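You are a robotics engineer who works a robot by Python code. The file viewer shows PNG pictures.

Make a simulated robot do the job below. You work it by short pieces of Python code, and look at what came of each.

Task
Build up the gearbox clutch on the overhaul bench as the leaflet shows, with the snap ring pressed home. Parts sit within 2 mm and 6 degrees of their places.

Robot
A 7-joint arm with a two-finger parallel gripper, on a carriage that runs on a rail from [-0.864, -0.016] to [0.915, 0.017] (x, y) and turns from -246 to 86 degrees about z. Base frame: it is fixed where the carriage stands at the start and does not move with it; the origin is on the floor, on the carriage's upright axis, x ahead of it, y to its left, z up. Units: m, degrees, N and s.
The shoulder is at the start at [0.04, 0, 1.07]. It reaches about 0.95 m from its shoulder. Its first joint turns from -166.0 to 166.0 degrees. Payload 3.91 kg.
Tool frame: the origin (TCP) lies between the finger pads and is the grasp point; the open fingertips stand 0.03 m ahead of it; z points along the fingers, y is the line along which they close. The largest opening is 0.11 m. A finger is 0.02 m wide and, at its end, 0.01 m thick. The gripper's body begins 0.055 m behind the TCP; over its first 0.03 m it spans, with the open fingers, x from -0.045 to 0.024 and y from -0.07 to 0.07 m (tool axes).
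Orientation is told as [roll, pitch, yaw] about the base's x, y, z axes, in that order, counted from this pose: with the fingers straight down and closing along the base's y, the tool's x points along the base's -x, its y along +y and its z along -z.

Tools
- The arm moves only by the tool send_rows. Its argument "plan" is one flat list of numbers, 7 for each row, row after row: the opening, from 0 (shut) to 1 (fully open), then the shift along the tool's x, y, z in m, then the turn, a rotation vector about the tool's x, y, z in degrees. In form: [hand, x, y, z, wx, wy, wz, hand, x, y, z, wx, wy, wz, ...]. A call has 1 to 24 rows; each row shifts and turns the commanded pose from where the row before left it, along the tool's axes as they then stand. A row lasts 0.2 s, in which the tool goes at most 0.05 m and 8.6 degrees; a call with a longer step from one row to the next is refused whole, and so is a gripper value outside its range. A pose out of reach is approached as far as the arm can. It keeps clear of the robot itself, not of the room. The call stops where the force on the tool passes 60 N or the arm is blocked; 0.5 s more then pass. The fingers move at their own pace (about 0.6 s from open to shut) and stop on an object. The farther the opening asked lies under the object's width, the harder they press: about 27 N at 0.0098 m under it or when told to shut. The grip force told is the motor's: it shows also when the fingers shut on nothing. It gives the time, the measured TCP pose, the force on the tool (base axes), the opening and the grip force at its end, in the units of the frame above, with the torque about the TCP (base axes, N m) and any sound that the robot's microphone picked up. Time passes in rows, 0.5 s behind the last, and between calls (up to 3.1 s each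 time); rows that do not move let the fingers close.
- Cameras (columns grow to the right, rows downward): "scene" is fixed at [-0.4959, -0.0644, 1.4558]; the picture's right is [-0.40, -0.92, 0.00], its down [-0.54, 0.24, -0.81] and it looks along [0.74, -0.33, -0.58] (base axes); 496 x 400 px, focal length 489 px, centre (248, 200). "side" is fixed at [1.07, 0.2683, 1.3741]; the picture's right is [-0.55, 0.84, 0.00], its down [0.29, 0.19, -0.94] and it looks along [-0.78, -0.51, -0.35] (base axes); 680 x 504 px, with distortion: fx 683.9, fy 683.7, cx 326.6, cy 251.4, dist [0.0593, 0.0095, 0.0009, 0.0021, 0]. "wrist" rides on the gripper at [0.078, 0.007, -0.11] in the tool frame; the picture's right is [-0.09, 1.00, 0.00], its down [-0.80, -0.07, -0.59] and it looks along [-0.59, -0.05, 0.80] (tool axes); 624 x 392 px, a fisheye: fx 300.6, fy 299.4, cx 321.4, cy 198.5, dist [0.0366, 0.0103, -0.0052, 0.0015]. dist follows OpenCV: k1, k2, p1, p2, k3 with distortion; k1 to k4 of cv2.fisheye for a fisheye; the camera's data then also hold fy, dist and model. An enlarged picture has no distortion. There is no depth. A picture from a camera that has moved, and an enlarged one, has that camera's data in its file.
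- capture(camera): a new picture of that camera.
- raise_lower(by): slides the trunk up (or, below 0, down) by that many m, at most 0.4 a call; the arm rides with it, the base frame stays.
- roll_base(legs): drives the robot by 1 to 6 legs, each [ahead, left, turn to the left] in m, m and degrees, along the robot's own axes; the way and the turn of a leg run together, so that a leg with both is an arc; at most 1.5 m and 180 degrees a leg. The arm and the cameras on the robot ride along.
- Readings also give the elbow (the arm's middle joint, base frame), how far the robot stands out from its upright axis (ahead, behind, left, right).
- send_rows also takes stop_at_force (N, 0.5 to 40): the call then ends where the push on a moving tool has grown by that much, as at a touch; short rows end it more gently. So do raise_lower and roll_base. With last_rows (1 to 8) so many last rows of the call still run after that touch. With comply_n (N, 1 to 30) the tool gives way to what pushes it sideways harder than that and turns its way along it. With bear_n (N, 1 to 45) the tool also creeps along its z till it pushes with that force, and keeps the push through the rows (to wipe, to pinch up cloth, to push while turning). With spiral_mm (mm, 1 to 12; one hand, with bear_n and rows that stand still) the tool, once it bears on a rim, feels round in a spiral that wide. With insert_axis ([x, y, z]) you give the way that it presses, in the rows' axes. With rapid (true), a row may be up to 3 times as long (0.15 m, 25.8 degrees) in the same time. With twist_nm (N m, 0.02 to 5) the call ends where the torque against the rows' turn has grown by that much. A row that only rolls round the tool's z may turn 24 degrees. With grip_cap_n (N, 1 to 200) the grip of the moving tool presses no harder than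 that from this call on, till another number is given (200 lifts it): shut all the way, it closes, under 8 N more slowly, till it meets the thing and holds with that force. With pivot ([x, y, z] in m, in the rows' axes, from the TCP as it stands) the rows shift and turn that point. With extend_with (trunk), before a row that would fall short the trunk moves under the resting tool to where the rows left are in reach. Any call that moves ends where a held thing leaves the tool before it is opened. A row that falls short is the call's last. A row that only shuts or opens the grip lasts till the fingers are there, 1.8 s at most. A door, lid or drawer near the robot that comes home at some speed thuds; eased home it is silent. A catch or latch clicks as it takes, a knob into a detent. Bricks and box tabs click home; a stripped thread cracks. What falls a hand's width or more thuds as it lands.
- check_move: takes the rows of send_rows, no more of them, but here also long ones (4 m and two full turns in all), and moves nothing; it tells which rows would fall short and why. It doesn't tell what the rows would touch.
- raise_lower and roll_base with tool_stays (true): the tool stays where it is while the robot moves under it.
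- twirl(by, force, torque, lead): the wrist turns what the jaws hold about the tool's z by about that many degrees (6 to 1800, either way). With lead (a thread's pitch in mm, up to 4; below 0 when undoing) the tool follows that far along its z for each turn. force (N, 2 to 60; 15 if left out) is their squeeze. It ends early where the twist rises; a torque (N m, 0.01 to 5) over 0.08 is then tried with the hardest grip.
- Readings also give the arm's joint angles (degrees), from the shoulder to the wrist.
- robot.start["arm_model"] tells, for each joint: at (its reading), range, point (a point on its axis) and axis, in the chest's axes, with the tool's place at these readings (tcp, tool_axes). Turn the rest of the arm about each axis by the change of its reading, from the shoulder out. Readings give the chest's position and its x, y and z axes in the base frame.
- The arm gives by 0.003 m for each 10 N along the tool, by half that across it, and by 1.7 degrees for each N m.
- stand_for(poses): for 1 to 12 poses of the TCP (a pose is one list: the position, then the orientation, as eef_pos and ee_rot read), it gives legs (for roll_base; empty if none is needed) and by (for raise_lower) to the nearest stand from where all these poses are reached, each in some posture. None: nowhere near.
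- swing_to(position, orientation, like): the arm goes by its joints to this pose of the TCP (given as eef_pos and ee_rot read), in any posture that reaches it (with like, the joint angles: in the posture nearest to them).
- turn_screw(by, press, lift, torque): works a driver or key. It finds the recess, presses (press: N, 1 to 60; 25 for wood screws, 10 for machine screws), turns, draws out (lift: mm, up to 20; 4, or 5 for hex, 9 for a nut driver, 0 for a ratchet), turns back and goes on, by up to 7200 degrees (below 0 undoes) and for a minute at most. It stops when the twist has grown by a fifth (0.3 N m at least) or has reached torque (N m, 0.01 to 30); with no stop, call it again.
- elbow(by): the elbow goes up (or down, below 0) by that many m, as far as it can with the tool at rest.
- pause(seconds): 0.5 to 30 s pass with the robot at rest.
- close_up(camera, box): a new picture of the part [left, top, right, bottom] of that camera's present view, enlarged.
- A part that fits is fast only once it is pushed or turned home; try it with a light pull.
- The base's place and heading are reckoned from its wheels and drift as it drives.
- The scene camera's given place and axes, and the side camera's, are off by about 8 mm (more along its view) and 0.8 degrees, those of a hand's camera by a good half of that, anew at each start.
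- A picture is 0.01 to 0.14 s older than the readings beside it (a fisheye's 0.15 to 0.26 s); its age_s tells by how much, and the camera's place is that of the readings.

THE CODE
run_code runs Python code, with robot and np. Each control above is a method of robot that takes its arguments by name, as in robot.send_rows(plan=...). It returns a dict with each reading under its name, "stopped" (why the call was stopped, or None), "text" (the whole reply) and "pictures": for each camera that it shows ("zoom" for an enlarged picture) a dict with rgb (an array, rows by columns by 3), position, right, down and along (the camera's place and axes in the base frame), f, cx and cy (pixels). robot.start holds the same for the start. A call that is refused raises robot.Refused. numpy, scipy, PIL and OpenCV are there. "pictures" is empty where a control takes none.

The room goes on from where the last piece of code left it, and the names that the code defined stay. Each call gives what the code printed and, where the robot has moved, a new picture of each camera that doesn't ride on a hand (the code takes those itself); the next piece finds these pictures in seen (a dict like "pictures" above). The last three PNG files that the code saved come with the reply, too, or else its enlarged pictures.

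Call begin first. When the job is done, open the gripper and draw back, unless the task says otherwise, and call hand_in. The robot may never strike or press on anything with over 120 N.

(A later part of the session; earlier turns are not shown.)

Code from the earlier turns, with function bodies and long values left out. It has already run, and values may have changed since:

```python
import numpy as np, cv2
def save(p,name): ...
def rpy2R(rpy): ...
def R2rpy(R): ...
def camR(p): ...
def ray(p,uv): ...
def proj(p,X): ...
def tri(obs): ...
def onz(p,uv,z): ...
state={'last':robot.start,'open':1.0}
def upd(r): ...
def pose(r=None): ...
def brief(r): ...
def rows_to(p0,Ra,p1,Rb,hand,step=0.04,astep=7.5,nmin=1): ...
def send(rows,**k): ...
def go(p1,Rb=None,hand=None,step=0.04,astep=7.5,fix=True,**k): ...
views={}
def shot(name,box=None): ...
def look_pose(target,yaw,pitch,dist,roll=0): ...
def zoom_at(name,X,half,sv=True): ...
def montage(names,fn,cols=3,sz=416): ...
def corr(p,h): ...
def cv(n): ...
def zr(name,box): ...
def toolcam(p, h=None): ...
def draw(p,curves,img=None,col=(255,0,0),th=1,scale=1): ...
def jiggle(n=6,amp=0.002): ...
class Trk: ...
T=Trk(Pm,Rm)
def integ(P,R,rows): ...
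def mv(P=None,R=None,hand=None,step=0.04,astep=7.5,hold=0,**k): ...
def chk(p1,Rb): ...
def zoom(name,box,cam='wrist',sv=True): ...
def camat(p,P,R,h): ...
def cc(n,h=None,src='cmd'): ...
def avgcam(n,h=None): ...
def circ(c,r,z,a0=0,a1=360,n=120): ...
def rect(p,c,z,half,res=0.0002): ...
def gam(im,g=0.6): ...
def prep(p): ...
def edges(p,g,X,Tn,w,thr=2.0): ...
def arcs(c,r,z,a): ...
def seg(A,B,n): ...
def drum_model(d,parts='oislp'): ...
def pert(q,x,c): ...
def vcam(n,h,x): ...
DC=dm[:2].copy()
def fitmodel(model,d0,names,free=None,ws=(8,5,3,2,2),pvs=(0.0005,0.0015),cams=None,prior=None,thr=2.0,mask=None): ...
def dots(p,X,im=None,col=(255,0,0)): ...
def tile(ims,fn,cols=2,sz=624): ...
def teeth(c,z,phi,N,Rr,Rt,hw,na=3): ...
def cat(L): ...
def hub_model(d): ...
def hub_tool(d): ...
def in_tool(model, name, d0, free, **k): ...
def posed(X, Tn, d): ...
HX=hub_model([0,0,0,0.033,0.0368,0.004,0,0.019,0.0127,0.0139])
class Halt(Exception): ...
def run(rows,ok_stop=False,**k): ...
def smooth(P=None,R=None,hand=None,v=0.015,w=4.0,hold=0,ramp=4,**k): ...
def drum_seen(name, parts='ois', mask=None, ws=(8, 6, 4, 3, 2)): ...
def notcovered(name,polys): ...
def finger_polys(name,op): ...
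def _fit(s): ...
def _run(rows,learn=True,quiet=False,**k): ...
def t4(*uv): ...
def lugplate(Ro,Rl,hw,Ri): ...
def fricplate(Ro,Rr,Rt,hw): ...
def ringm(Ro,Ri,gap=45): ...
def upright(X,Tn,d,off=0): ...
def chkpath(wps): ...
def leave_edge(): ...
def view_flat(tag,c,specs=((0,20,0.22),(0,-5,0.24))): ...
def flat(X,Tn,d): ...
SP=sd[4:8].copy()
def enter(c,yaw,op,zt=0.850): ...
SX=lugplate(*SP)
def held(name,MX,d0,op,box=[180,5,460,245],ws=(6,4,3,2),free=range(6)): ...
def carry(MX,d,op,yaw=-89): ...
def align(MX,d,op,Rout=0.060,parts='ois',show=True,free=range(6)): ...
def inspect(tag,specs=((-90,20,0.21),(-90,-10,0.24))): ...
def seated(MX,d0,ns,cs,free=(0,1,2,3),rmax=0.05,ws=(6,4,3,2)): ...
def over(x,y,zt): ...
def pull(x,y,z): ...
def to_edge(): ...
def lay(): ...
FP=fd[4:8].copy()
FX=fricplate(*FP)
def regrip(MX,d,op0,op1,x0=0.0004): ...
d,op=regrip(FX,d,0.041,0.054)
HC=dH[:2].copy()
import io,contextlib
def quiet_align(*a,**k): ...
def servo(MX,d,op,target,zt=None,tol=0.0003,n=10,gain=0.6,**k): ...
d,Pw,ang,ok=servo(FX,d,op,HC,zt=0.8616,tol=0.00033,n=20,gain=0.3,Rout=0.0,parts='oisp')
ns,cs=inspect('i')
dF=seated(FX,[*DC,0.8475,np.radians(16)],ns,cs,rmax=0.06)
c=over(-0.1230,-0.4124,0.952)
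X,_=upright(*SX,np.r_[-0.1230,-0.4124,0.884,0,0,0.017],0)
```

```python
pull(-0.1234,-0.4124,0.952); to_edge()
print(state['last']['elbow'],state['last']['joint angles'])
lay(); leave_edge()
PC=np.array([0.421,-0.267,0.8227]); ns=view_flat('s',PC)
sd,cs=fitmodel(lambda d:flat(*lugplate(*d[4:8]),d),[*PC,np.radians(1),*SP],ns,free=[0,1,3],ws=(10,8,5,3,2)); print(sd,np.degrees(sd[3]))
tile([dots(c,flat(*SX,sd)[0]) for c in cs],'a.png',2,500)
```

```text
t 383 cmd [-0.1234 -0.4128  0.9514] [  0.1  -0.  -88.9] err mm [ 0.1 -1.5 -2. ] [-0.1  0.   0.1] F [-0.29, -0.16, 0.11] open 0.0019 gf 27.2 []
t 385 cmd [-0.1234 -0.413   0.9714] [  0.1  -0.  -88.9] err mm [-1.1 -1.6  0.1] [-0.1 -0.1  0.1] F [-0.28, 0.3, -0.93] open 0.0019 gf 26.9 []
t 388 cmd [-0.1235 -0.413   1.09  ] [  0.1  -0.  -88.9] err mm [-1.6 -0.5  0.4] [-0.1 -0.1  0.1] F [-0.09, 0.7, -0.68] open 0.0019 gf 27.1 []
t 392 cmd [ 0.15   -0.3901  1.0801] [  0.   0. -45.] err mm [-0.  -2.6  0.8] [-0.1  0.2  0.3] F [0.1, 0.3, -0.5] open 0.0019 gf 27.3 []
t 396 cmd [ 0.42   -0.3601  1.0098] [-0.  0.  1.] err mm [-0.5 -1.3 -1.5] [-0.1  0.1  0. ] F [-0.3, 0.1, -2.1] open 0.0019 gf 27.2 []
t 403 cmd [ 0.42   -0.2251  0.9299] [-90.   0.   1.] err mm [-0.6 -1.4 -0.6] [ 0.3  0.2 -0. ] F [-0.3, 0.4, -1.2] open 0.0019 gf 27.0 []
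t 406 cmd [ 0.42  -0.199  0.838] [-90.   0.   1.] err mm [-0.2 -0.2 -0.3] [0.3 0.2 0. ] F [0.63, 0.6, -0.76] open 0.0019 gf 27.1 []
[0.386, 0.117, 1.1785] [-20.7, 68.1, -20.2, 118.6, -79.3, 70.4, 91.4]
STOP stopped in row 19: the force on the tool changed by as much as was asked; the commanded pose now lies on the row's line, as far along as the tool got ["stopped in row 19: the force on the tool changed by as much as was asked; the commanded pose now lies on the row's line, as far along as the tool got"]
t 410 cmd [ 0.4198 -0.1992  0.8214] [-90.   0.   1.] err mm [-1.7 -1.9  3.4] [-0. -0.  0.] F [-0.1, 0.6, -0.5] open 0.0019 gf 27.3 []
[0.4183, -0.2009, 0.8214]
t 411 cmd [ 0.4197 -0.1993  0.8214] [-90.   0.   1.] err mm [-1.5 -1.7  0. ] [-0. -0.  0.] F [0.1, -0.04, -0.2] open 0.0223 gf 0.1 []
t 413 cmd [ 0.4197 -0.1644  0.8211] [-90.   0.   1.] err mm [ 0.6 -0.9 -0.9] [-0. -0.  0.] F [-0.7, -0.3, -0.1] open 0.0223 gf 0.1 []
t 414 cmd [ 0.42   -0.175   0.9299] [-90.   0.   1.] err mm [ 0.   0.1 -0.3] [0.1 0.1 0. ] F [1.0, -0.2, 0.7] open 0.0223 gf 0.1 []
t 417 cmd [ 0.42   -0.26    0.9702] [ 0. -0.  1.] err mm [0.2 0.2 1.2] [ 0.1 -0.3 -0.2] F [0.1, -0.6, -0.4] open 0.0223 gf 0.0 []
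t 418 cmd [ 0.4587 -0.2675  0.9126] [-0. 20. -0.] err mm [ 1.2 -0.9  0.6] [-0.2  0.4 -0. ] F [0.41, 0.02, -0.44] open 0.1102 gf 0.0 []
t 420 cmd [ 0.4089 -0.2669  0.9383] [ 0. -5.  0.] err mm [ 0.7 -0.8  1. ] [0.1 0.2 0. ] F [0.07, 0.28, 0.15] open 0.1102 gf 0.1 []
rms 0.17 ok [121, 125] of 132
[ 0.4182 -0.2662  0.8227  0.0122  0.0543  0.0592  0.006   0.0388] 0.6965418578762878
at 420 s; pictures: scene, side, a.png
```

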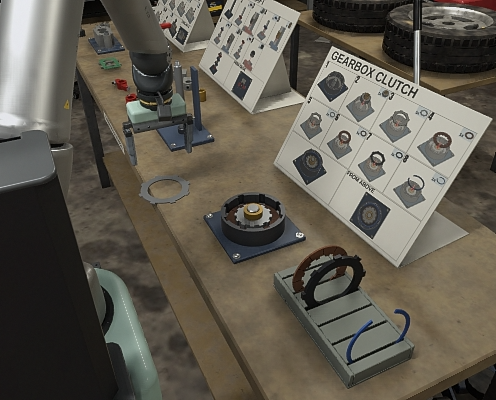

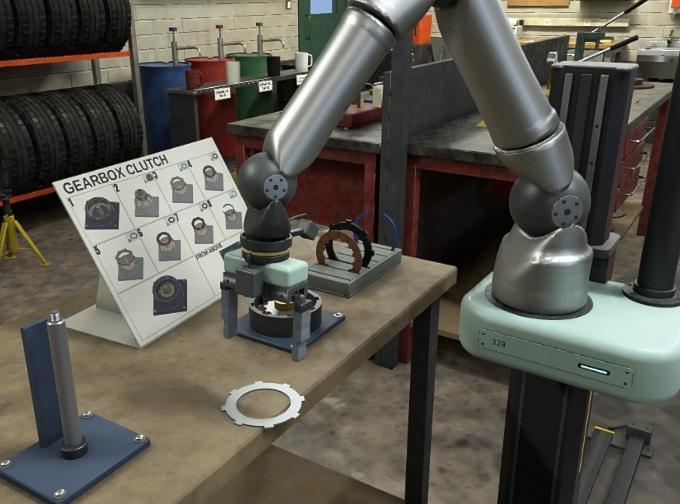

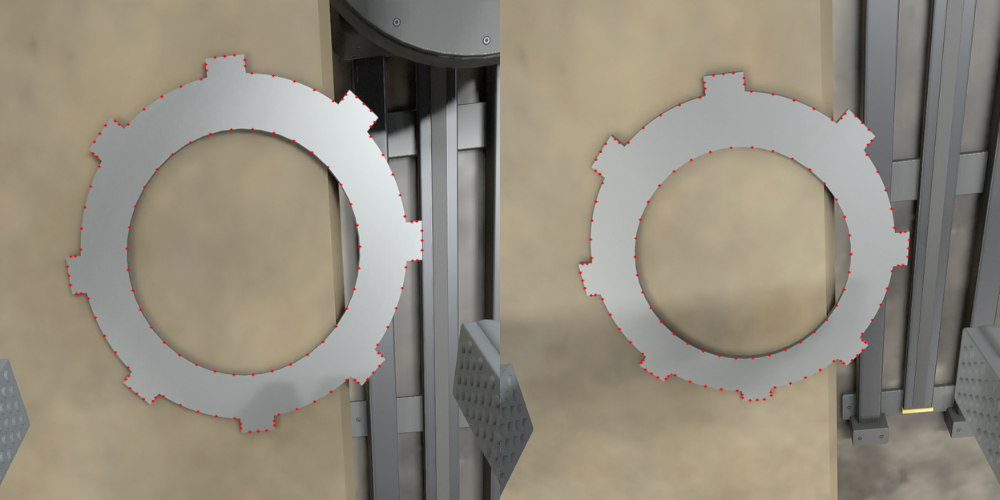

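```python
def ingrip(MX,c,yaw,op0,op1,op2,d0,x0=0.0004,up=0.0002):
    enter(c,yaw,op0)
    mv(T.P+[0,0,up],hand=op1/0.11,hold=1,quiet=True); d=np.array(d0,float)
    for i in range(5):
        d,c=held('g1',MX,d,op1,ws=(10,6,4,3,2))
        e=np.array([d[0]-x0,d[1],0])
        if abs(e[0])<0.0004 and abs(e[1])<0.0008: break
        mv(T.P+T.R@e*0.7,hold=1,quiet=True,learn=False)
    r=mv(hand=op2/0.11,hold=1); op=r['opening']
    d,c=held('g1',MX,d,op); z0=d[2]
    mv(T.P+[0,0,0.004],step=0.001,quiet=True); r=upd(robot.pause(seconds=2)); print(r['mean force'],r['opening'])
    d,c=held('g2',MX,d,op); assert abs(d[2]-z0)<0.0003
    tile([dots(c,posed(*MX,d)[0],col=(0,255,0))],'a.png',1,500)
    return d,op
d,op=ingrip(SX,sd,-89.3,0.044,0.052,0.064,[0,0,0.0275,0,0,0])
```

```text
t 422 cmd [ 0.4182 -0.2663  0.9001] [  0.    0.  -89.3] err mm [-0.3 -1.3  0.8] [ 0.2 -0.2 -0.2] F [-0.6, 0.6, -0.2] open 0.0436 gf 0.2 []
t 424 cmd [ 0.4182 -0.2662  0.856 ] [  0.    0.  -89.3] err mm [-0.7  0.3  0.3] [ 0.2 -0.4  0.1] F [0.2, -0.49, -0.21] open 0.0436 gf 0.0 []
STOP stopped in row 10: the force on the tool changed by as much as was asked; the commanded pose now lies on the row's line, as far along as the tool got ["stopped in row 10: the force on the tool changed by as much as was asked; the commanded pose now lies on the row's line, as far along as the tool got"]
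t 426 cmd [ 0.4182 -0.2663  0.8488] [  0.1   0.  -89.3] err mm [-0.6 -1.   1.8] [ 0.1 -0.3  0.1] F [-0.3, 0.1, 0.5] open 0.0437 gf 0.2 []
rms 0.08 ok [75] of 132
held: mm [ 0.67  0.84 27.74] deg [ 0.16 -0.01  0.12]
rms 0.09 ok [79] of 132
held: mm [ 0.73  0.88 27.75] deg [ 0.16 -0.02  0.11]
rms 0.07 ok [73] of 132
held: mm [ 0.18 -0.41 27.75] deg [ 0.16 -0.02  0.1 ]
t 433 cmd [ 0.4193 -0.266   0.8494] [  0.1   0.1 -89.3] err mm [-0.5 -1.   1.4] [ 0.2 -0.2  0.1] F [0.34, 0.2, 0.01] open 0.0587 gf 0.1 []
rms 0.09 ok [77] of 132
held: mm [ 0.18 -0.01 27.71] deg [ 0.12 -0.05  0.11]
[0.0, -0.07, -0.79] 0.0587
rms 0.09 ok [77] of 132
held: mm [ 0.18 -0.01 27.72] deg [ 0.13 -0.07  0.11]
at 436 s; pictures: scene, side, a.png
```

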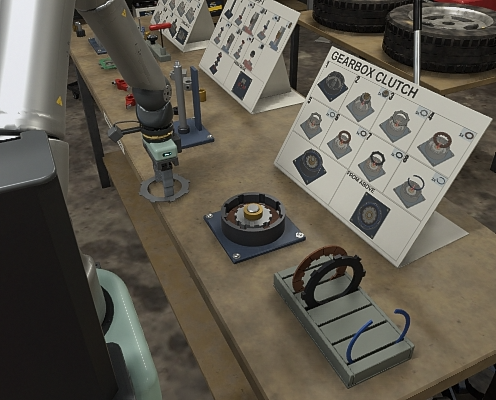

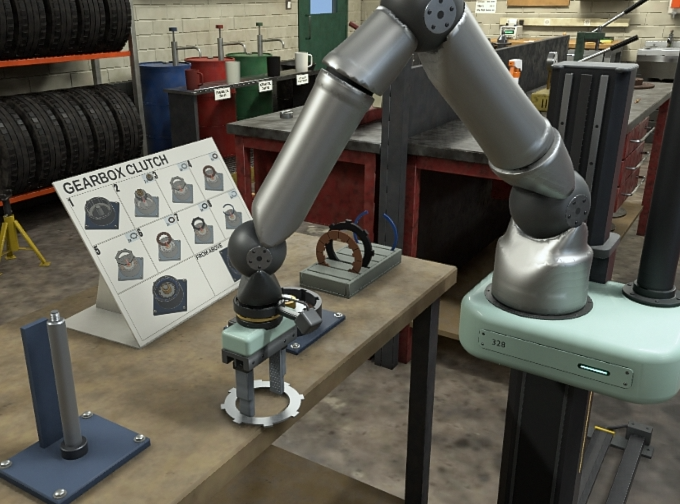

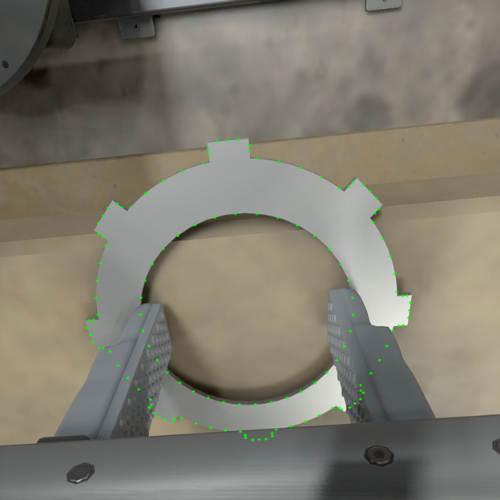

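```python
def insert_lug(MX,d,op,th):
    d,Pw,ang,c=align(MX,d,op,parts='oisp',show=False)
    rp=R2rpy(T.R); rp[2]+=(-89.01-ang)
    mv(T.P+np.r_[DC-Pw[:2],0.8676+th+0.002-Pw[2]],rp,step=0.002,hold=2)
    d,Pw,ang,ok=servo(MX,d,op,DC,tol=0.0004,n=6,gain=0.5,Rout=0.0595,parts='op')
    r=mv([T.P[0],T.P[1],0.8860],step=0.0007,stop_at_force=2.5); print(r['eef_pos'])
    d,Pw,ang,c=align(MX,d,op,Rout=0.055,parts='op'); return d,Pw
d=carry(SX,d,op,yaw=-88.9)
d,Pw=insert_lug(SX,d,op,0.0025)
```

```text
t 441 cmd [ 0.365  -0.3865  0.858 ] [  0.1   0.1 -89.3] err mm [-0.5  1.   0.3] [ 0.1 -0.2  0.1] F [-0.6, 0.0, -1.0] open 0.0587 gf 0.1 []
rms 0.12 ok [73] of 132
held: mm [ 0.22 -0.01 27.68] deg [ 0.16 -0.11  0.12]
t 444 cmd [ 0.3499 -0.3866  0.9132] [  0.1   0.1 -89.3] err mm [-1.2  0.5  1.1] [ 0.1 -0.2  0.1] F [-0.1, 0.4, -1.1] open 0.0587 gf 0.0 []
rms 0.10 ok [71] of 132
held: mm [ 0.2  -0.05 27.67] deg [ 0.08 -0.08  0.09]
t 450 cmd [ 0.2027 -0.3866  0.9131] [ -0.    0.  -88.9] err mm [-0.2 -0.6  0.6] [ 0.3  0.2 -0.4] F [0.54, 0.01, -0.79] open 0.0587 gf 0.0 []
rms 0.15 ok [63] of 132
held: mm [ 0.24  0.01 27.66] deg [ 0.19 -0.06  0.11]
rms 0.17 ok [68] of 132
held: mm [ 0.24  0.01 27.67] deg [ 0.18 -0.08  0.12]
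rms 0.09 ok [43] of 224
tool [ 0.2024 -0.3868  0.9136] [ -0.12   0.19 -89.05] plate off mm [-0.41  0.16] top z 0.8860 ang -89.17 tilt [ 0.3  -0.11]
t 452 cmd [ 0.2032 -0.3866  0.8991] [ -0.    0.  -88.8] err mm [ 1.   0.8 -0.8] [ 0.3  0.2 -0.3] F [-0.05, 0.16, -0.59] open 0.0587 gf 0.1 []
 err [-0.25 -0.72] z 0.8719 ang -89.11 F [-0.05, 0.16, -0.59]
 err [-0.26 -0.77] z 0.8725 ang -89.08 F [0.35, -0.14, -1.05]
 err [-0.27 -0.72] z 0.8725 ang -89.08 F [-0.26, 0.37, -0.76]
 err [-0.02  0.03] z 0.8715 ang -89.13 F [0.32, 0.0, -0.68]
STOP stopped in row 19: the force on the tool changed by as much as was asked; the commanded pose now lies on the row's line, as far along as the tool got ["stopped in row 19: the force on the tool changed by as much as was asked; the commanded pose now lies on the row's line, as far along as the tool got"]
t 458 cmd [ 0.2028 -0.3876  0.8876] [ -0.    0.1 -88.8] err mm [-0.1  1.2  1.6] [ 0.4  0.2 -0.3] F [-0.2, 0.0, -0.1] open 0.0587 gf 0.0 []
[0.2027, -0.3866, 0.8876]
rms 0.14 ok [52] of 132
held: mm [ 0.18 -0.01 27.7 ] deg [0.22 0.01 0.11]
rms 0.16 ok [46] of 96
tool [ 0.2032 -0.387   0.8879] [ -0.11   0.18 -88.98] plate off mm [ 0.39 -0.11] top z 0.8602 ang -89.09 tilt [ 0.33 -0.18]
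at 458 s; pictures: scene, side, a.png
```

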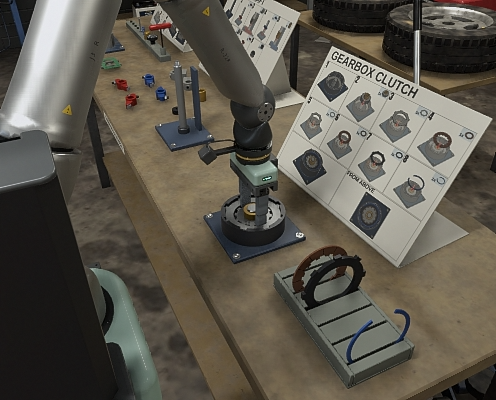

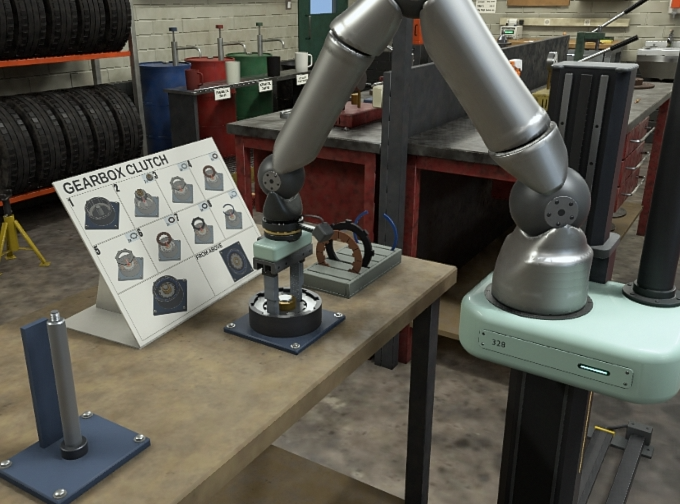

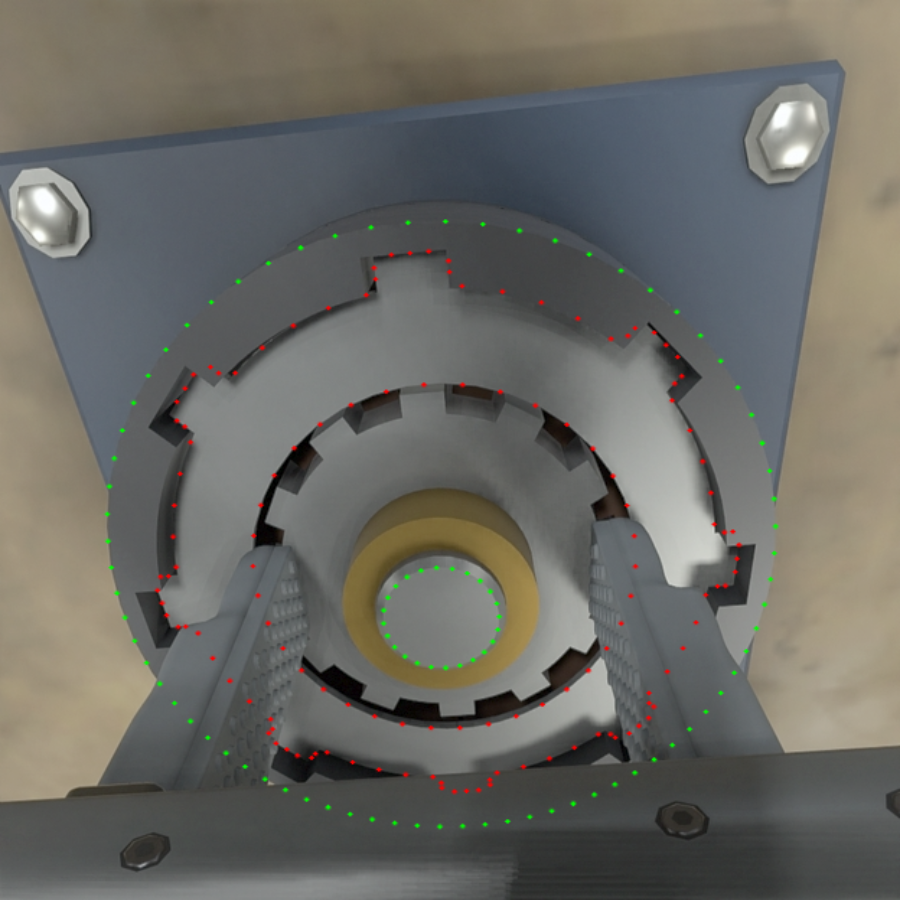

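```python
mv(T.P+[0,0,0.0005],quiet=True); mv(hand=0.048/0.11,hold=2); mv(T.P+[0,0,0.05],step=0.01)
ns,cs=inspect('i')
dS=seated(SX,[*DC,0.8503,0.017],ns,cs,free=(0,1,2))
dH=seated(HX,[*DC,0.8578,0.017],ns,cs)
tile([dots(c,flat(*SX,dS)[0]) for c in cs],'b.png',2,600)
c=over(-0.009,-0.4106,0.945)
X,_=upright(*FX,np.r_[-0.009,-0.4106,0.877,np.radians(15),0,0.017],0)
tile([dots(c,X[X[:,2]>0.865])],'a.png',1,600)
```

```text
t 460 cmd [ 0.2028 -0.3875  0.8883] [ -0.1   0.1 -88.9] err mm [0.2 0.9 1.3] [ 0.3  0.2 -0.3] F [0.24, 0.1, -0.12] open 0.0488 gf 0.1 []
t 461 cmd [ 0.2028 -0.3873  0.9382] [ -0.1   0.1 -88.9] err mm [-0.4  1.6 -0.2] [ 0.2  0.1 -0.2] F [-0.3, -0.3, 0.0] open 0.0488 gf 0.2 []
rms 0.13 ok [175] of 224
rms 0.16 ok [196] of 224
rms 0.23 ok [30, 27] of 36
off mm [ 0.32 -0.17] top z 0.8495 ang 0.97
rms 0.25 ok [158, 150] of 192
off mm [-0.13 -0.17] top z 0.8577 ang 1.06
t 467 cmd [-0.0089 -0.4106  0.9802] [ -0.  -0. -89.] err mm [0.7 0.  1.7] [ 0.  -0.1  0. ] F [-0.15, 0.05, -0.54] open 0.0216 gf 0.0 []
at 467 s; pictures: scene, side, b.png, a.png
```

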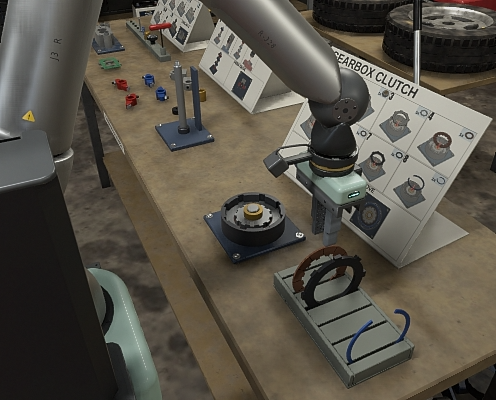

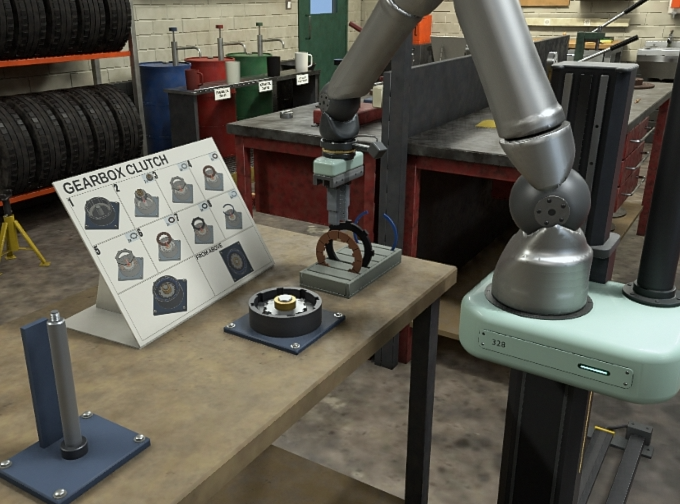

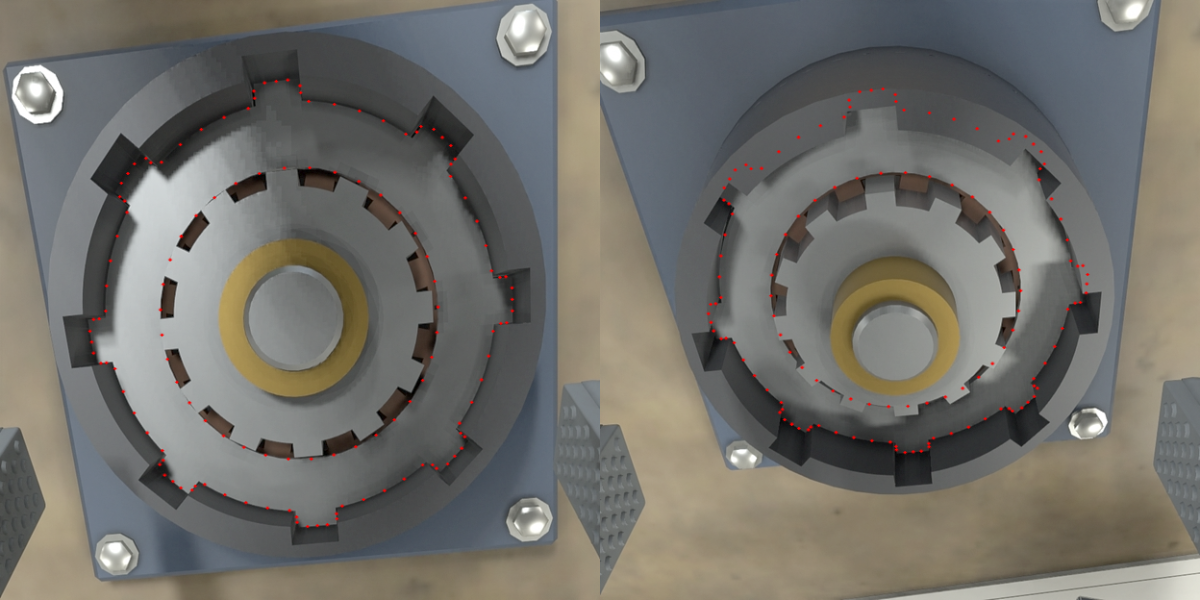

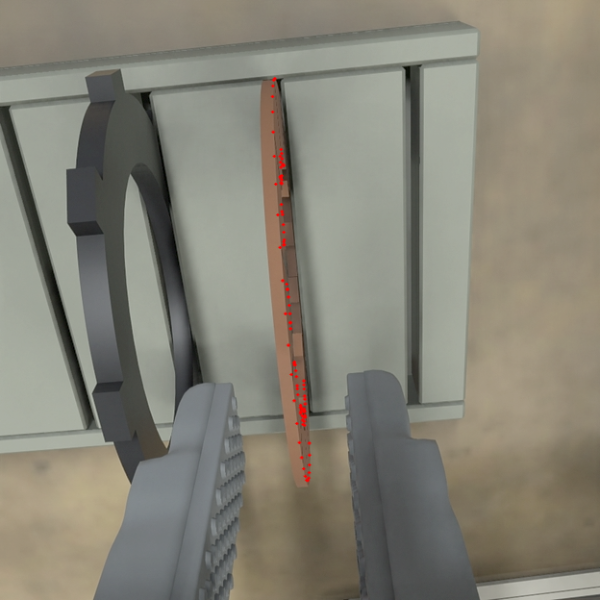

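```python
pull(-0.0100,-0.4106,0.945); to_edge()
print(state['last']['elbow'],state['last']['joint angles'])
lay(); leave_edge()
PC=np.array([0.420,-0.266,0.8235]); ns=view_flat('s',PC)
fd,cs=fitmodel(lambda d:flat(*fricplate(*d[4:8]),d),[*PC,np.radians(16),*FP],ns,free=[0,1,3],ws=(12,8,5,3,2)); print(fd,np.degrees(fd[3]))
tile([dots(c,flat(*FX,fd)[0],col=(0,255,0)) for c in cs],'a.png',2,500)
```

```text
t 470 cmd [-0.0098 -0.4104  0.9448] [  0.  -0. -89.] err mm [ 1.5  1.6 -1. ] [ 0.1  0.  -0.1] F [-0.29, 0.34, 0.11] open 0.0028 gf 26.8 []
t 473 cmd [-0.0099 -0.4104  0.9647] [  0.   0. -89.] err mm [-0.3 -0.5 -0.6] [ 0.1 -0.1 -0.1] F [0.29, -0.43, -0.6] open 0.0028 gf 26.9 []
t 476 cmd [-0.0098 -0.4104  1.09  ] [  0.   0. -89.] err mm [ 1.3 -0.1  0.1] [ 0.1 -0.1 -0.1] F [0.2, 0.54, -1.09] open 0.0028 gf 26.8 []
t 479 cmd [ 0.1501 -0.3899  1.0799] [ -0.  -0. -45.] err mm [ 1.2  0.6 -1.4] [-0.4  0.1 -0.1] F [0.7, -0.1, -1.5] open 0.0028 gf 27.1 []
t 484 cmd [ 0.4201 -0.36    1.0099] [-0.  0.  1.] err mm [ 2.1  0.4 -1.1] [-0.   0.  -0.2] F [0.0, -0.5, -1.0] open 0.0028 gf 26.9 []
t 490 cmd [ 0.42   -0.2251  0.9297] [-90.   0.   1.] err mm [-0.8 -1.2 -2.2] [-0.3  0.2  0.1] F [-0.7, 0.6, -0.8] open 0.0028 gf 27.0 []
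t 493 cmd [ 0.42   -0.1991  0.8379] [-90.   0.   1.] err mm [-0.4 -1.  -0.8] [-0.3  0.2  0.1] F [-0.69, 0.29, -1.07] open 0.0028 gf 27.2 []
[0.3404, 0.231, 1.1099] [-41.2, 79.9, -41.0, 118.7, -61.4, 48.2, 82.3]
STOP stopped in row 19: the force on the tool changed by as much as was asked; the commanded pose now lies on the row's line, as far along as the tool got ["stopped in row 19: the force on the tool changed by as much as was asked; the commanded pose now lies on the row's line, as far along as the tool got"]
t 497 cmd [ 0.4198 -0.1991  0.8214] [-90.1   0.    1. ] err mm [-1.4 -0.1  3.4] [-0.4  0.1  0.1] F [0.3, -0.4, 0.1] open 0.0028 gf 26.9 []
[0.4186, -0.1992, 0.8214]
t 498 cmd [ 0.4198 -0.1991  0.8214] [-90.1   0.    1. ] err mm [-0.7 -0.1 -0.1] [-0.3  0.1  0.1] F [-0.22, 0.17, 0.2] open 0.0214 gf 0.0 []
t 500 cmd [ 0.4197 -0.1642  0.8215] [-90.1   0.    1. ] err mm [-1.1 -0.8  0.4] [-0.3  0.1  0.1] F [-0.5, -0.1, 0.5] open 0.0214 gf 0.1 []
t 501 cmd [ 0.4201 -0.175   0.9301] [-90.1   0.1   1. ] err mm [ 1.1 -0.6  0.3] [-0.1  0.2  0.2] F [0.9, 0.3, 0.7] open 0.0214 gf 0.0 []
t 504 cmd [ 0.4201 -0.26    0.97  ] [0. 0. 1.] err mm [1.1 0.1 0. ] [ 0.1  0.  -0.1] F [-0.7, -0.1, -0.7] open 0.0214 gf 0.0 []
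t 505 cmd [ 0.4575 -0.2663  0.9132] [-0. 20. -0.] err mm [-0.7  2.  -0.8] [ 0.   0.1 -0.1] F [-0.29, -0.07, 0.11] open 0.1096 gf 0.1 []
t 507 cmd [ 0.4077 -0.2659  0.9391] [-0. -5. -0.] err mm [-1.2 -1.4  0.6] [-0.1  0.3 -0.1] F [-0.39, 0.38, -0.17] open 0.1096 gf 0.0 []
rms 0.23 ok [144, 149] of 156
[ 0.4204 -0.2649  0.8235  0.2762  0.0531  0.0371  0.0334  0.0039] 15.826957855456374
at 507 s; pictures: scene, side, a.png
```

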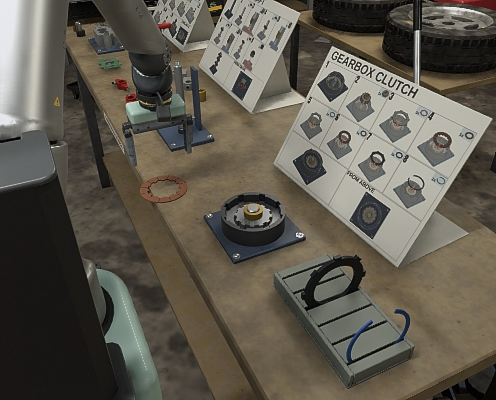

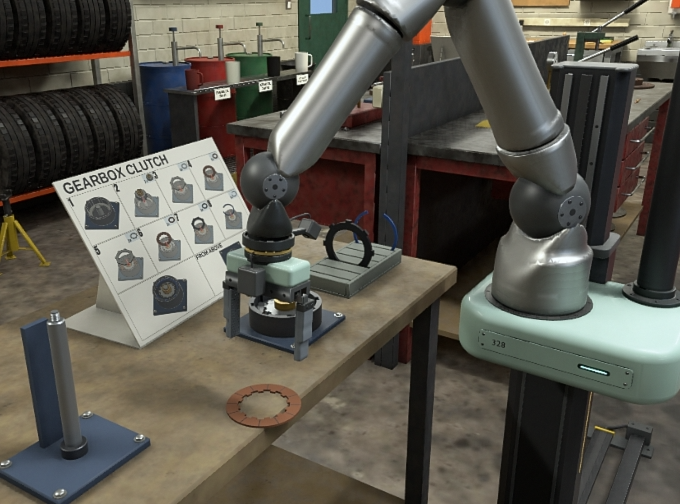

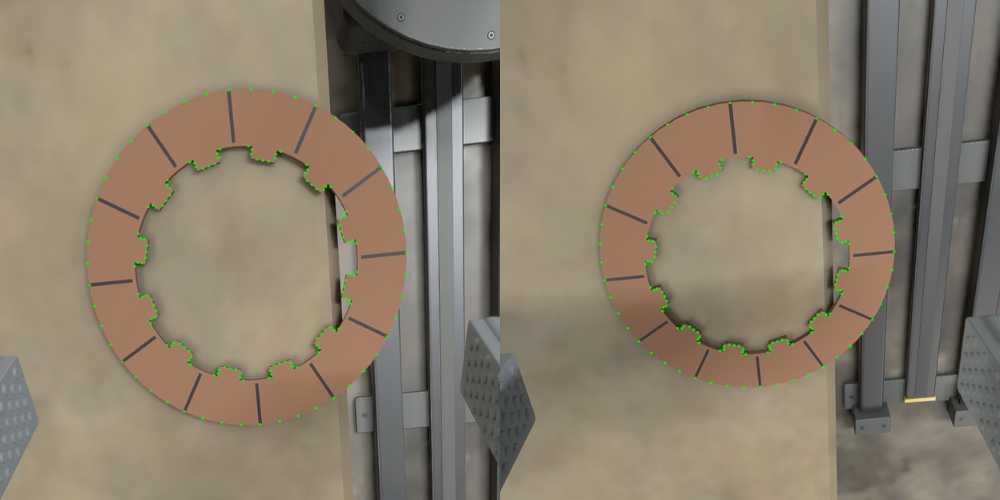

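```python
mv([0.42,-0.27,0.96],[0,0,0])
print(state['last']['elbow'],state['last']['joint angles'])
r=upd(robot.elbow(by=0.1)); print(r['text']); T.add(r)
d,op=ingrip(FX,fd,-89.2,0.036,0.041,0.054,[0,0,0.0267,0,0,np.radians(15)],up=0.0005)
```

```text
t 508 cmd [ 0.42   -0.27    0.9598] [-0. -0. -0.] err mm [-0.6 -0.6 -1.6] [-0.2  0.  -0.1] F [-0.4, -0.1, 0.6] open 0.1096 gf 0.2 []
[0.1985, -0.1066, 1.4007] [32.9, 24.5, -3.0, 112.5, 1.5, 43.0, -36.6]
time_s: 507.9
eef_pos: [0.4196, -0.2695, 0.9593]
ee_rot: [-0.2, 0.0, -0.1]
force: [-0.6, 0.2, 0.5]
moment: [0.0, -0.02, 0.0]
opening: 0.1096
gripper_force: 0.1
joint angles: [32.8, 24.5, -3.0, 112.5, 1.6, 42.9, -36.5]
elbow: [0.1985, -0.1066, 1.4007]
out of reach, approached as far as the arm can: row 1
trunk travel left (down, up): [-0.516, 0.074]
robot x, y, heading: [0.0035, -0.0006, -0.0]
stands out: [1.128, 1.076, 0.22, 0.339]
chest position: [0.0, 0.0008, 1.072]
chest axes: [[1.0, 0.0, 0.0], [0.0, 1.0, 0.0], [0.0, 0.0, 1.0]]
t 511 cmd [ 0.4203 -0.265   0.8999] [  0.    0.  -89.2] err mm [-1.5 -0.6 -1.2] [ 0. -0.  0.] F [0.3, 0.0, 0.4] open 0.0362 gf 0.0 []
t 512 cmd [ 0.4204 -0.2648  0.8559] [ -0.    0.  -89.2] err mm [ 0.   1.6 -1.3] [-0.   0.1  0.2] F [0.38, 0.11, 0.1] open 0.0362 gf 0.0 []
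STOP stopped in row 11: the force on the tool changed by as much as was asked; the commanded pose now lies on the row's line, as far along as the tool got ["stopped in row 11: the force on the tool changed by as much as was asked; the commanded pose now lies on the row's line, as far along as the tool got"]
t 515 cmd [ 0.4204 -0.2649  0.8504] [ -0.    0.  -89.2] err mm [0.4 0.2 3.4] [-0.   0.1  0.2] F [-0.6, 0.7, 0.2] open 0.0362 gf 0.0 []
rms 0.18 ok [89] of 156
held: mm [ 0.96  0.17 26.57] deg [ 0.02  0.11 15.23]
rms 0.16 ok [84] of 156
held: mm [ 0.96  0.13 26.61] deg [-0.1   0.08 15.19]
rms 0.17 ok [85] of 156
held: mm [ 0.22 -0.29 27.37] deg [-0.04  0.09 15.22]
t 522 cmd [ 0.4206 -0.264   0.8505] [ -0.    0.  -89.1] err mm [-0.6  1.1 -0.4] [-0.   0.1  0.2] F [0.13, -0.02, -0.22] open 0.0464 gf 0.1 []
rms 0.15 ok [84] of 156
held: mm [-0.01  0.   27.56] deg [-0.04  0.06 15.28]
[0.07, 0.09, -0.71] 0.0464
rms 0.15 ok [86] of 156
held: mm [-0.    0.01 27.52] deg [ 0.01  0.1  15.3 ]
at 525 s; pictures: scene, side, a.png
```

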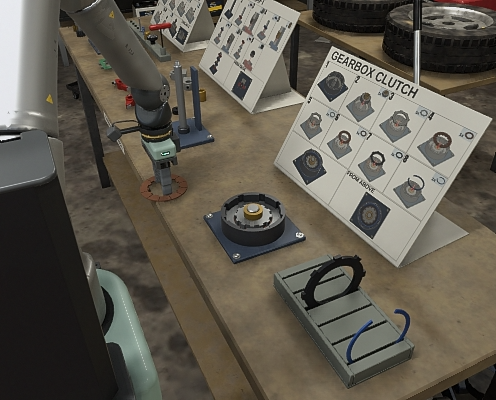

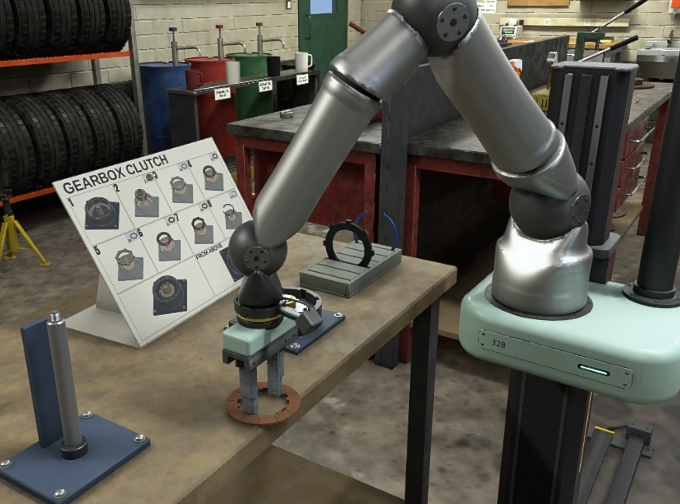

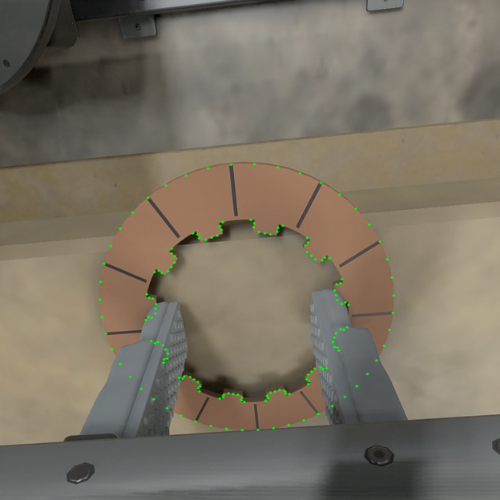

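```python
d=carry(FX,d,op,yaw=-88.7)
d,Pw,ang,c=align(FX,d,op,Rout=0.0535,parts='oisp',show=False)
HC=dH[:2].copy(); rp=R2rpy(T.R); rp[2]+=(-103.93-ang)
mv(T.P+np.r_[HC-Pw[:2],0.8745-Pw[2]],rp,step=0.002,hold=2)
d,Pw,ang,c=align(FX,d,op,Rout=0.0535,parts='oisp',show=False)
r=mv(T.P+np.r_[(HC-Pw[:2])*0.6,0.8628-Pw[2]],step=0.001,stop_at_force=2.5); assert not r['stopped']
d,Pw,ang,ok=servo(FX,d,op,HC,zt=0.8616,tol=0.00033,n=20,gain=0.35,Rout=0.0,parts='oisp'); print(ok)
zoom('g4',[230,70,410,240],sv=False); tile([gam(views['g4']['rgb'],0.7)],'a.png',1,700)
```

```text
t 532 cmd [ 0.3651 -0.3867  0.8579] [ -0.    0.  -89.1] err mm [ 0.7 -1.7 -0.3] [-0.   0.1  0.1] F [0.5, -0.3, -0.6] open 0.0464 gf 0.1 []
rms 0.13 ok [86] of 156
held: mm [ 0.02  0.   27.5 ] deg [-0.09  0.08 15.28]
t 535 cmd [ 0.35   -0.3867  0.9127] [ -0.    0.  -89.1] err mm [-0.1 -1.8 -1.5] [-0.   0.1  0.1] F [-0.6, 0.4, -1.3] open 0.0464 gf 0.1 []
rms 0.18 ok [77] of 156
held: mm [ 0.05  0.01 27.48] deg [ 0.   -0.   15.26]
t 541 cmd [ 0.2027 -0.3868  0.913 ] [ -0.    0.  -88.7] err mm [-1.7 -2.9  0.2] [-0.   0.1 -0.3] F [-0.28, -0.26, -0.76] open 0.0464 gf 0.1 []
rms 0.17 ok [82] of 156
held: mm [ 0.08  0.01 27.42] deg [-0.04  0.15 15.28]
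rms 0.18 ok [78] of 156
held: mm [ 0.09  0.   27.41] deg [-0.08  0.15 15.26]
rms 0.13 ok [100] of 224
tool [ 0.2019 -0.389   0.9129] [  0.     0.01 -88.97] plate off mm [-0.9  -2.36] top z 0.8855 ang -104.23 tilt [-0.1  -0.14]
t 544 cmd [ 0.2033 -0.3847  0.902 ] [  0.    0.  -88.4] err mm [-1.7 -1.5  0. ] [-0.1 -0.  -0.1] F [0.18, -0.04, -0.78] open 0.0464 gf 0.0 []
rms 0.16 ok [81] of 156
held: mm [ 0.11  0.01 27.37] deg [-0.08  0.23 15.3 ]
rms 0.13 ok [104] of 224
tool [ 0.202  -0.3861  0.9018] [ -0.01  -0.02 -88.49] plate off mm [-0.78  0.59] top z 0.8744 ang -103.78 tilt [-0.09 -0.19]
t 547 cmd [ 0.2038 -0.3851  0.8903] [  0.    0.  -88.4] err mm [ 0.6 -0.5 -0.9] [-0.1 -0.  -0.1] F [0.6, 0.2, -1.4] open 0.0464 gf 0.1 []
 err [-0.92 -0.6 ] z 0.8621 ang -103.77 F None
 err [-0.63 -0.76] z 0.8620 ang -103.77 F [-0.48, 0.02, -0.71]
 err [ 0.77 -0.12] z 0.8618 ang -103.82 F [-0.29, -0.33, -1.13]
 err [ 0.14 -0.41] z 0.8618 ang -103.80 F [-0.06, -0.18, -0.73]
 err [ 0.13 -0.43] z 0.8618 ang -103.80 F [-0.12, 0.35, -0.48]
 err [0.54 0.66] z 0.8615 ang -103.76 F [0.07, 0.04, -0.55]
 err [ 0.09 -0.57] z 0.8623 ang -103.78 F [0.39, -0.01, -1.13]
 err [ 0.08 -0.22] z 0.8610 ang -103.78 F [-0.11, -0.19, -0.76]
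True
at 556 s; pictures: scene, side, a.png
```

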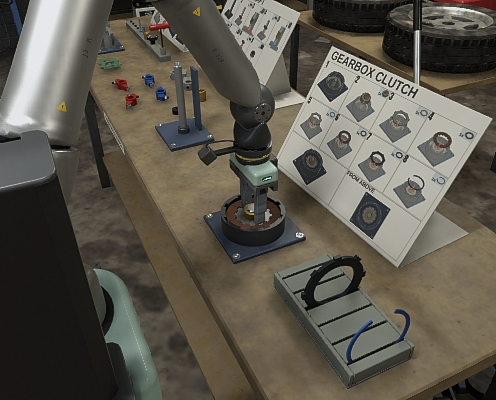

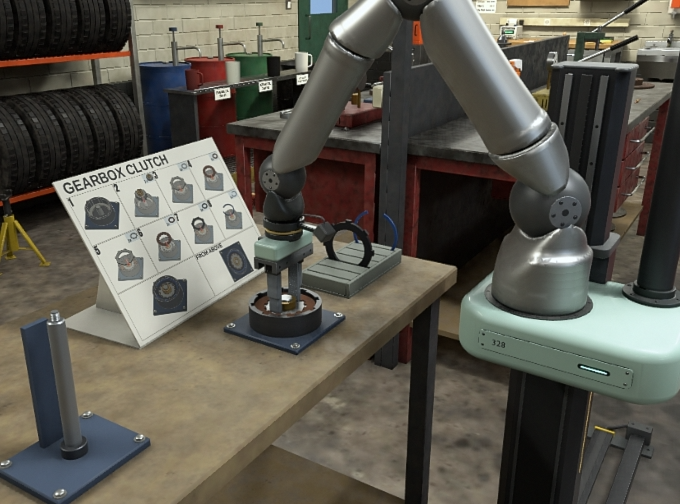

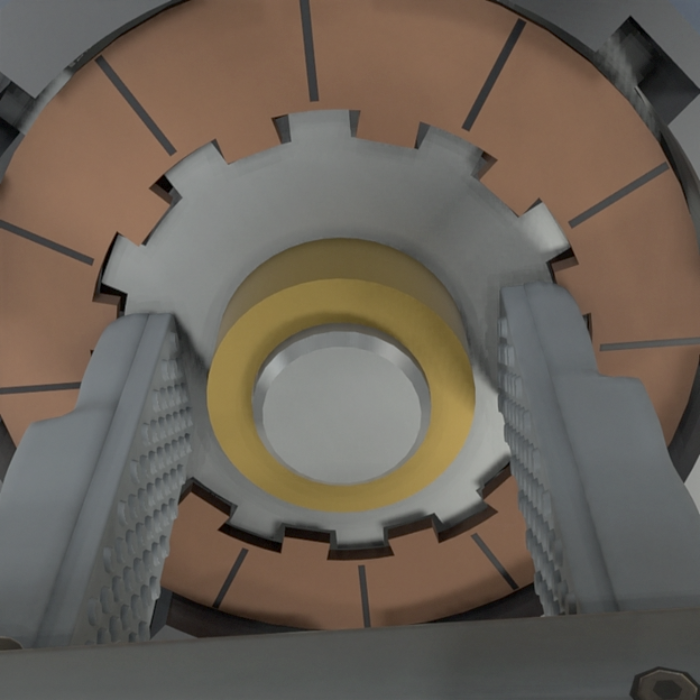

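```python
r=mv(hand=0.042/0.11,hold=2)
mv(T.P+[0,0,0.05],step=0.008)
ns,cs=inspect('i')
dF=seated(FX,[*DC,0.8535,np.radians(16)],ns,cs,rmax=0.06)
dH=seated(HX,[*DC,0.8578,0.017],ns,cs)
tile([dots(c,flat(*FX,dF)[0],col=(0,255,0)) for c in cs],'b.png',2,600)
c=over(-0.0475,-0.4112,0.952)
X,_=upright(*SX,np.r_[-0.0475,-0.4112,0.884,0,0,0.017],0)
tile([dots(c,X[X[:,2]>0.865])],'a.png',1,600)
```

```text
t 559 cmd [ 0.2037 -0.3858  0.8894] [  0.   -0.  -88.4] err mm [-1.2  0.9 -1.8] [-0.1  0.  -0.1] F [0.04, 0.23, -0.09] open 0.0424 gf 0.0 []
t 561 cmd [ 0.2036 -0.3858  0.9394] [  0.   -0.  -88.4] err mm [-1.5 -0.1  0.5] [-0.1  0.  -0.1] F [0.8, 0.2, 0.2] open 0.0424 gf 0.0 []
rms 0.15 ok [196] of 224
rms 0.14 ok [200] of 224
rms 0.33 ok [102, 79] of 156
off mm [0.37 0.  ] top z 0.8532 ang 16.72
rms 0.23 ok [168, 162] of 192
off mm [-0.15 -0.16] top z 0.8577 ang 1.09
t 568 cmd [-0.0475 -0.4112  0.987 ] [  0.   0. -89.] err mm [-1.2 -0.4 -0.1] [0.1 0.  0.1] F [-0.11, -0.38, -0.31] open 0.0223 gf 0.1 []
at 568 s; pictures: scene, side, b.png, a.png
```

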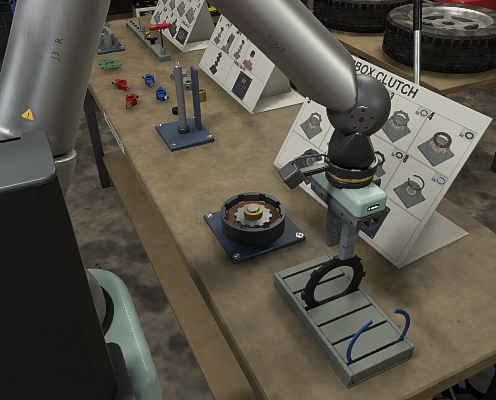

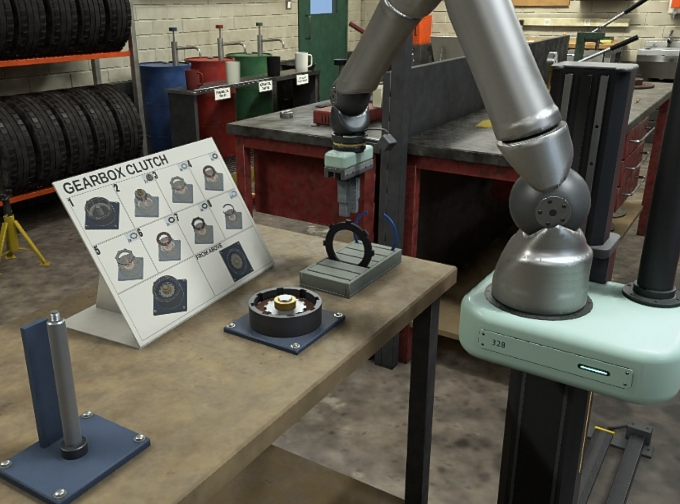

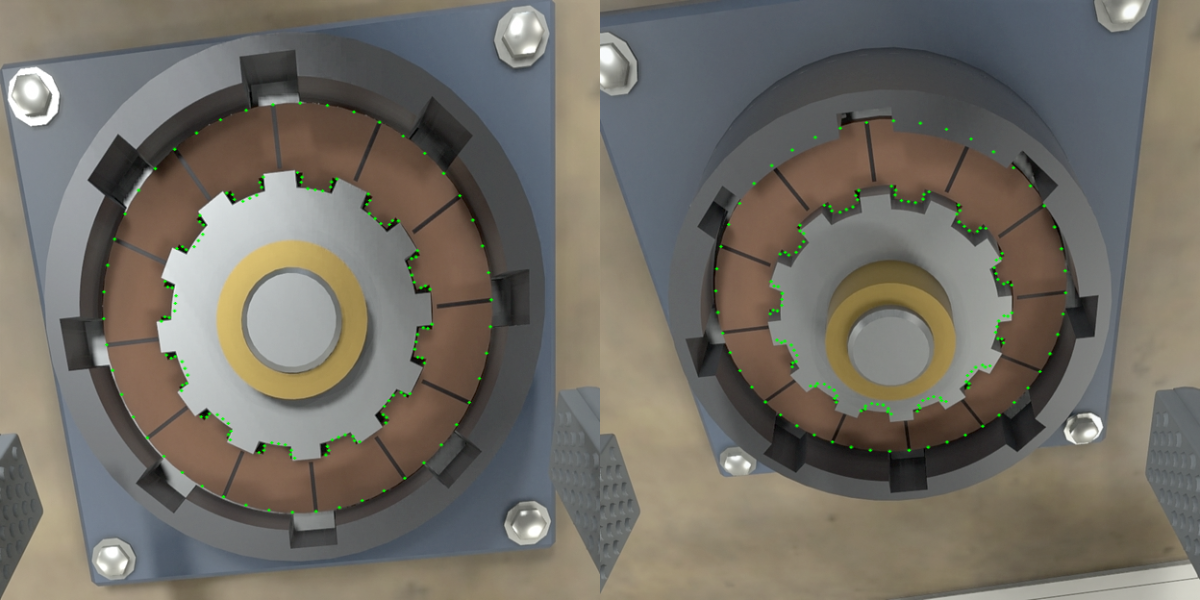

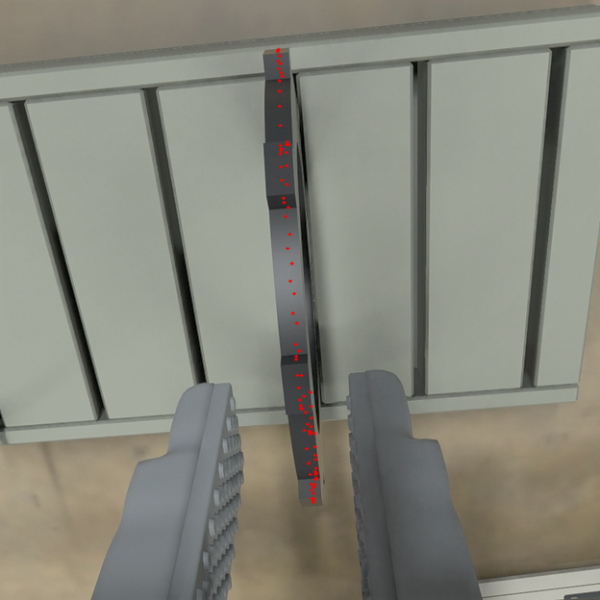

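```python
def to_edge(v=0.014,w=3.0,y=-0.199):
    smooth([0.15,-0.39,1.08],[0,0,-45],v=v,w=w)
    smooth([0.42,-0.36,1.01],[0,0,1],v=v,w=w)
    smooth([0.42,-0.225,0.93],[-90,0,1],v=v,w=w)
    print('elbow',state['last']['elbow'])
    smooth([0.42,y,0.840],v=0.010,hold=2)
pull(-0.0479,-0.4112,0.952); to_edge()
print(state['last']['elbow'],state['last']['joint angles'])
z=zoom('g0',[250,20,450,230],sv=False); tile([gam(z['rgb'],0.7)],'a.png',1,500)
```

```text
t 571 cmd [-0.0479 -0.4114  0.9519] [  0.   0. -89.] err mm [-0.4 -1.3 -0.6] [-0.  -0.1  0.1] F [0.31, 0.02, 0.03] open 0.0056 gf 27.2 []
t 573 cmd [-0.048  -0.4115  0.9718] [  0.   0. -89.] err mm [-1.1 -0.7 -0.8] [ 0.1 -0.1  0.1] F [0.81, 0.31, -2.45] open 0.0056 gf 26.7 []
t 576 cmd [-0.048  -0.4116  1.09  ] [  0.   0. -89.] err mm [-1.7 -1.6  0.9] [-0.   0.   0.1] F [0.11, 0.19, -2.1] open 0.0056 gf 27.4 []
t 580 cmd [ 0.1499 -0.39    1.08  ] [  0.  -0. -45.] err mm [-1.1  0.2 -0.1] [ 0.1 -0.1 -0.2] F [-0.2, 0.1, -2.3] open 0.0056 gf 27.2 []
t 586 cmd [ 0.42   -0.3601  1.01  ] [0. 0. 1.] err mm [ 0.6 -0.9 -0.1] [ 0.2  0.  -0.2] F [-0.2, 0.6, -1.7] open 0.0056 gf 26.6 []
t 595 cmd [ 0.42   -0.225   0.9299] [-90.   0.   1.] err mm [-0.1  0.1 -1.8] [ 0.3 -0.1  0.1] F [0.1, 0.0, -1.8] open 0.0056 gf 27.6 []
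elbow [0.2849, 0.2909, 1.0618]
t 598 cmd [ 0.4199 -0.199   0.8399] [-90.   0.   1.] err mm [-1.4 -0.4 -1. ] [ 0.1  0.1 -0. ] F [0.35, 0.22, -2.35] open 0.0056 gf 27.0 []
[0.2809, 0.2934, 1.0122] [-55.5, 96.3, -55.2, 118.4, -29.3, 31.7, 57.7]
at 598 s; pictures: scene, side, a.png
```

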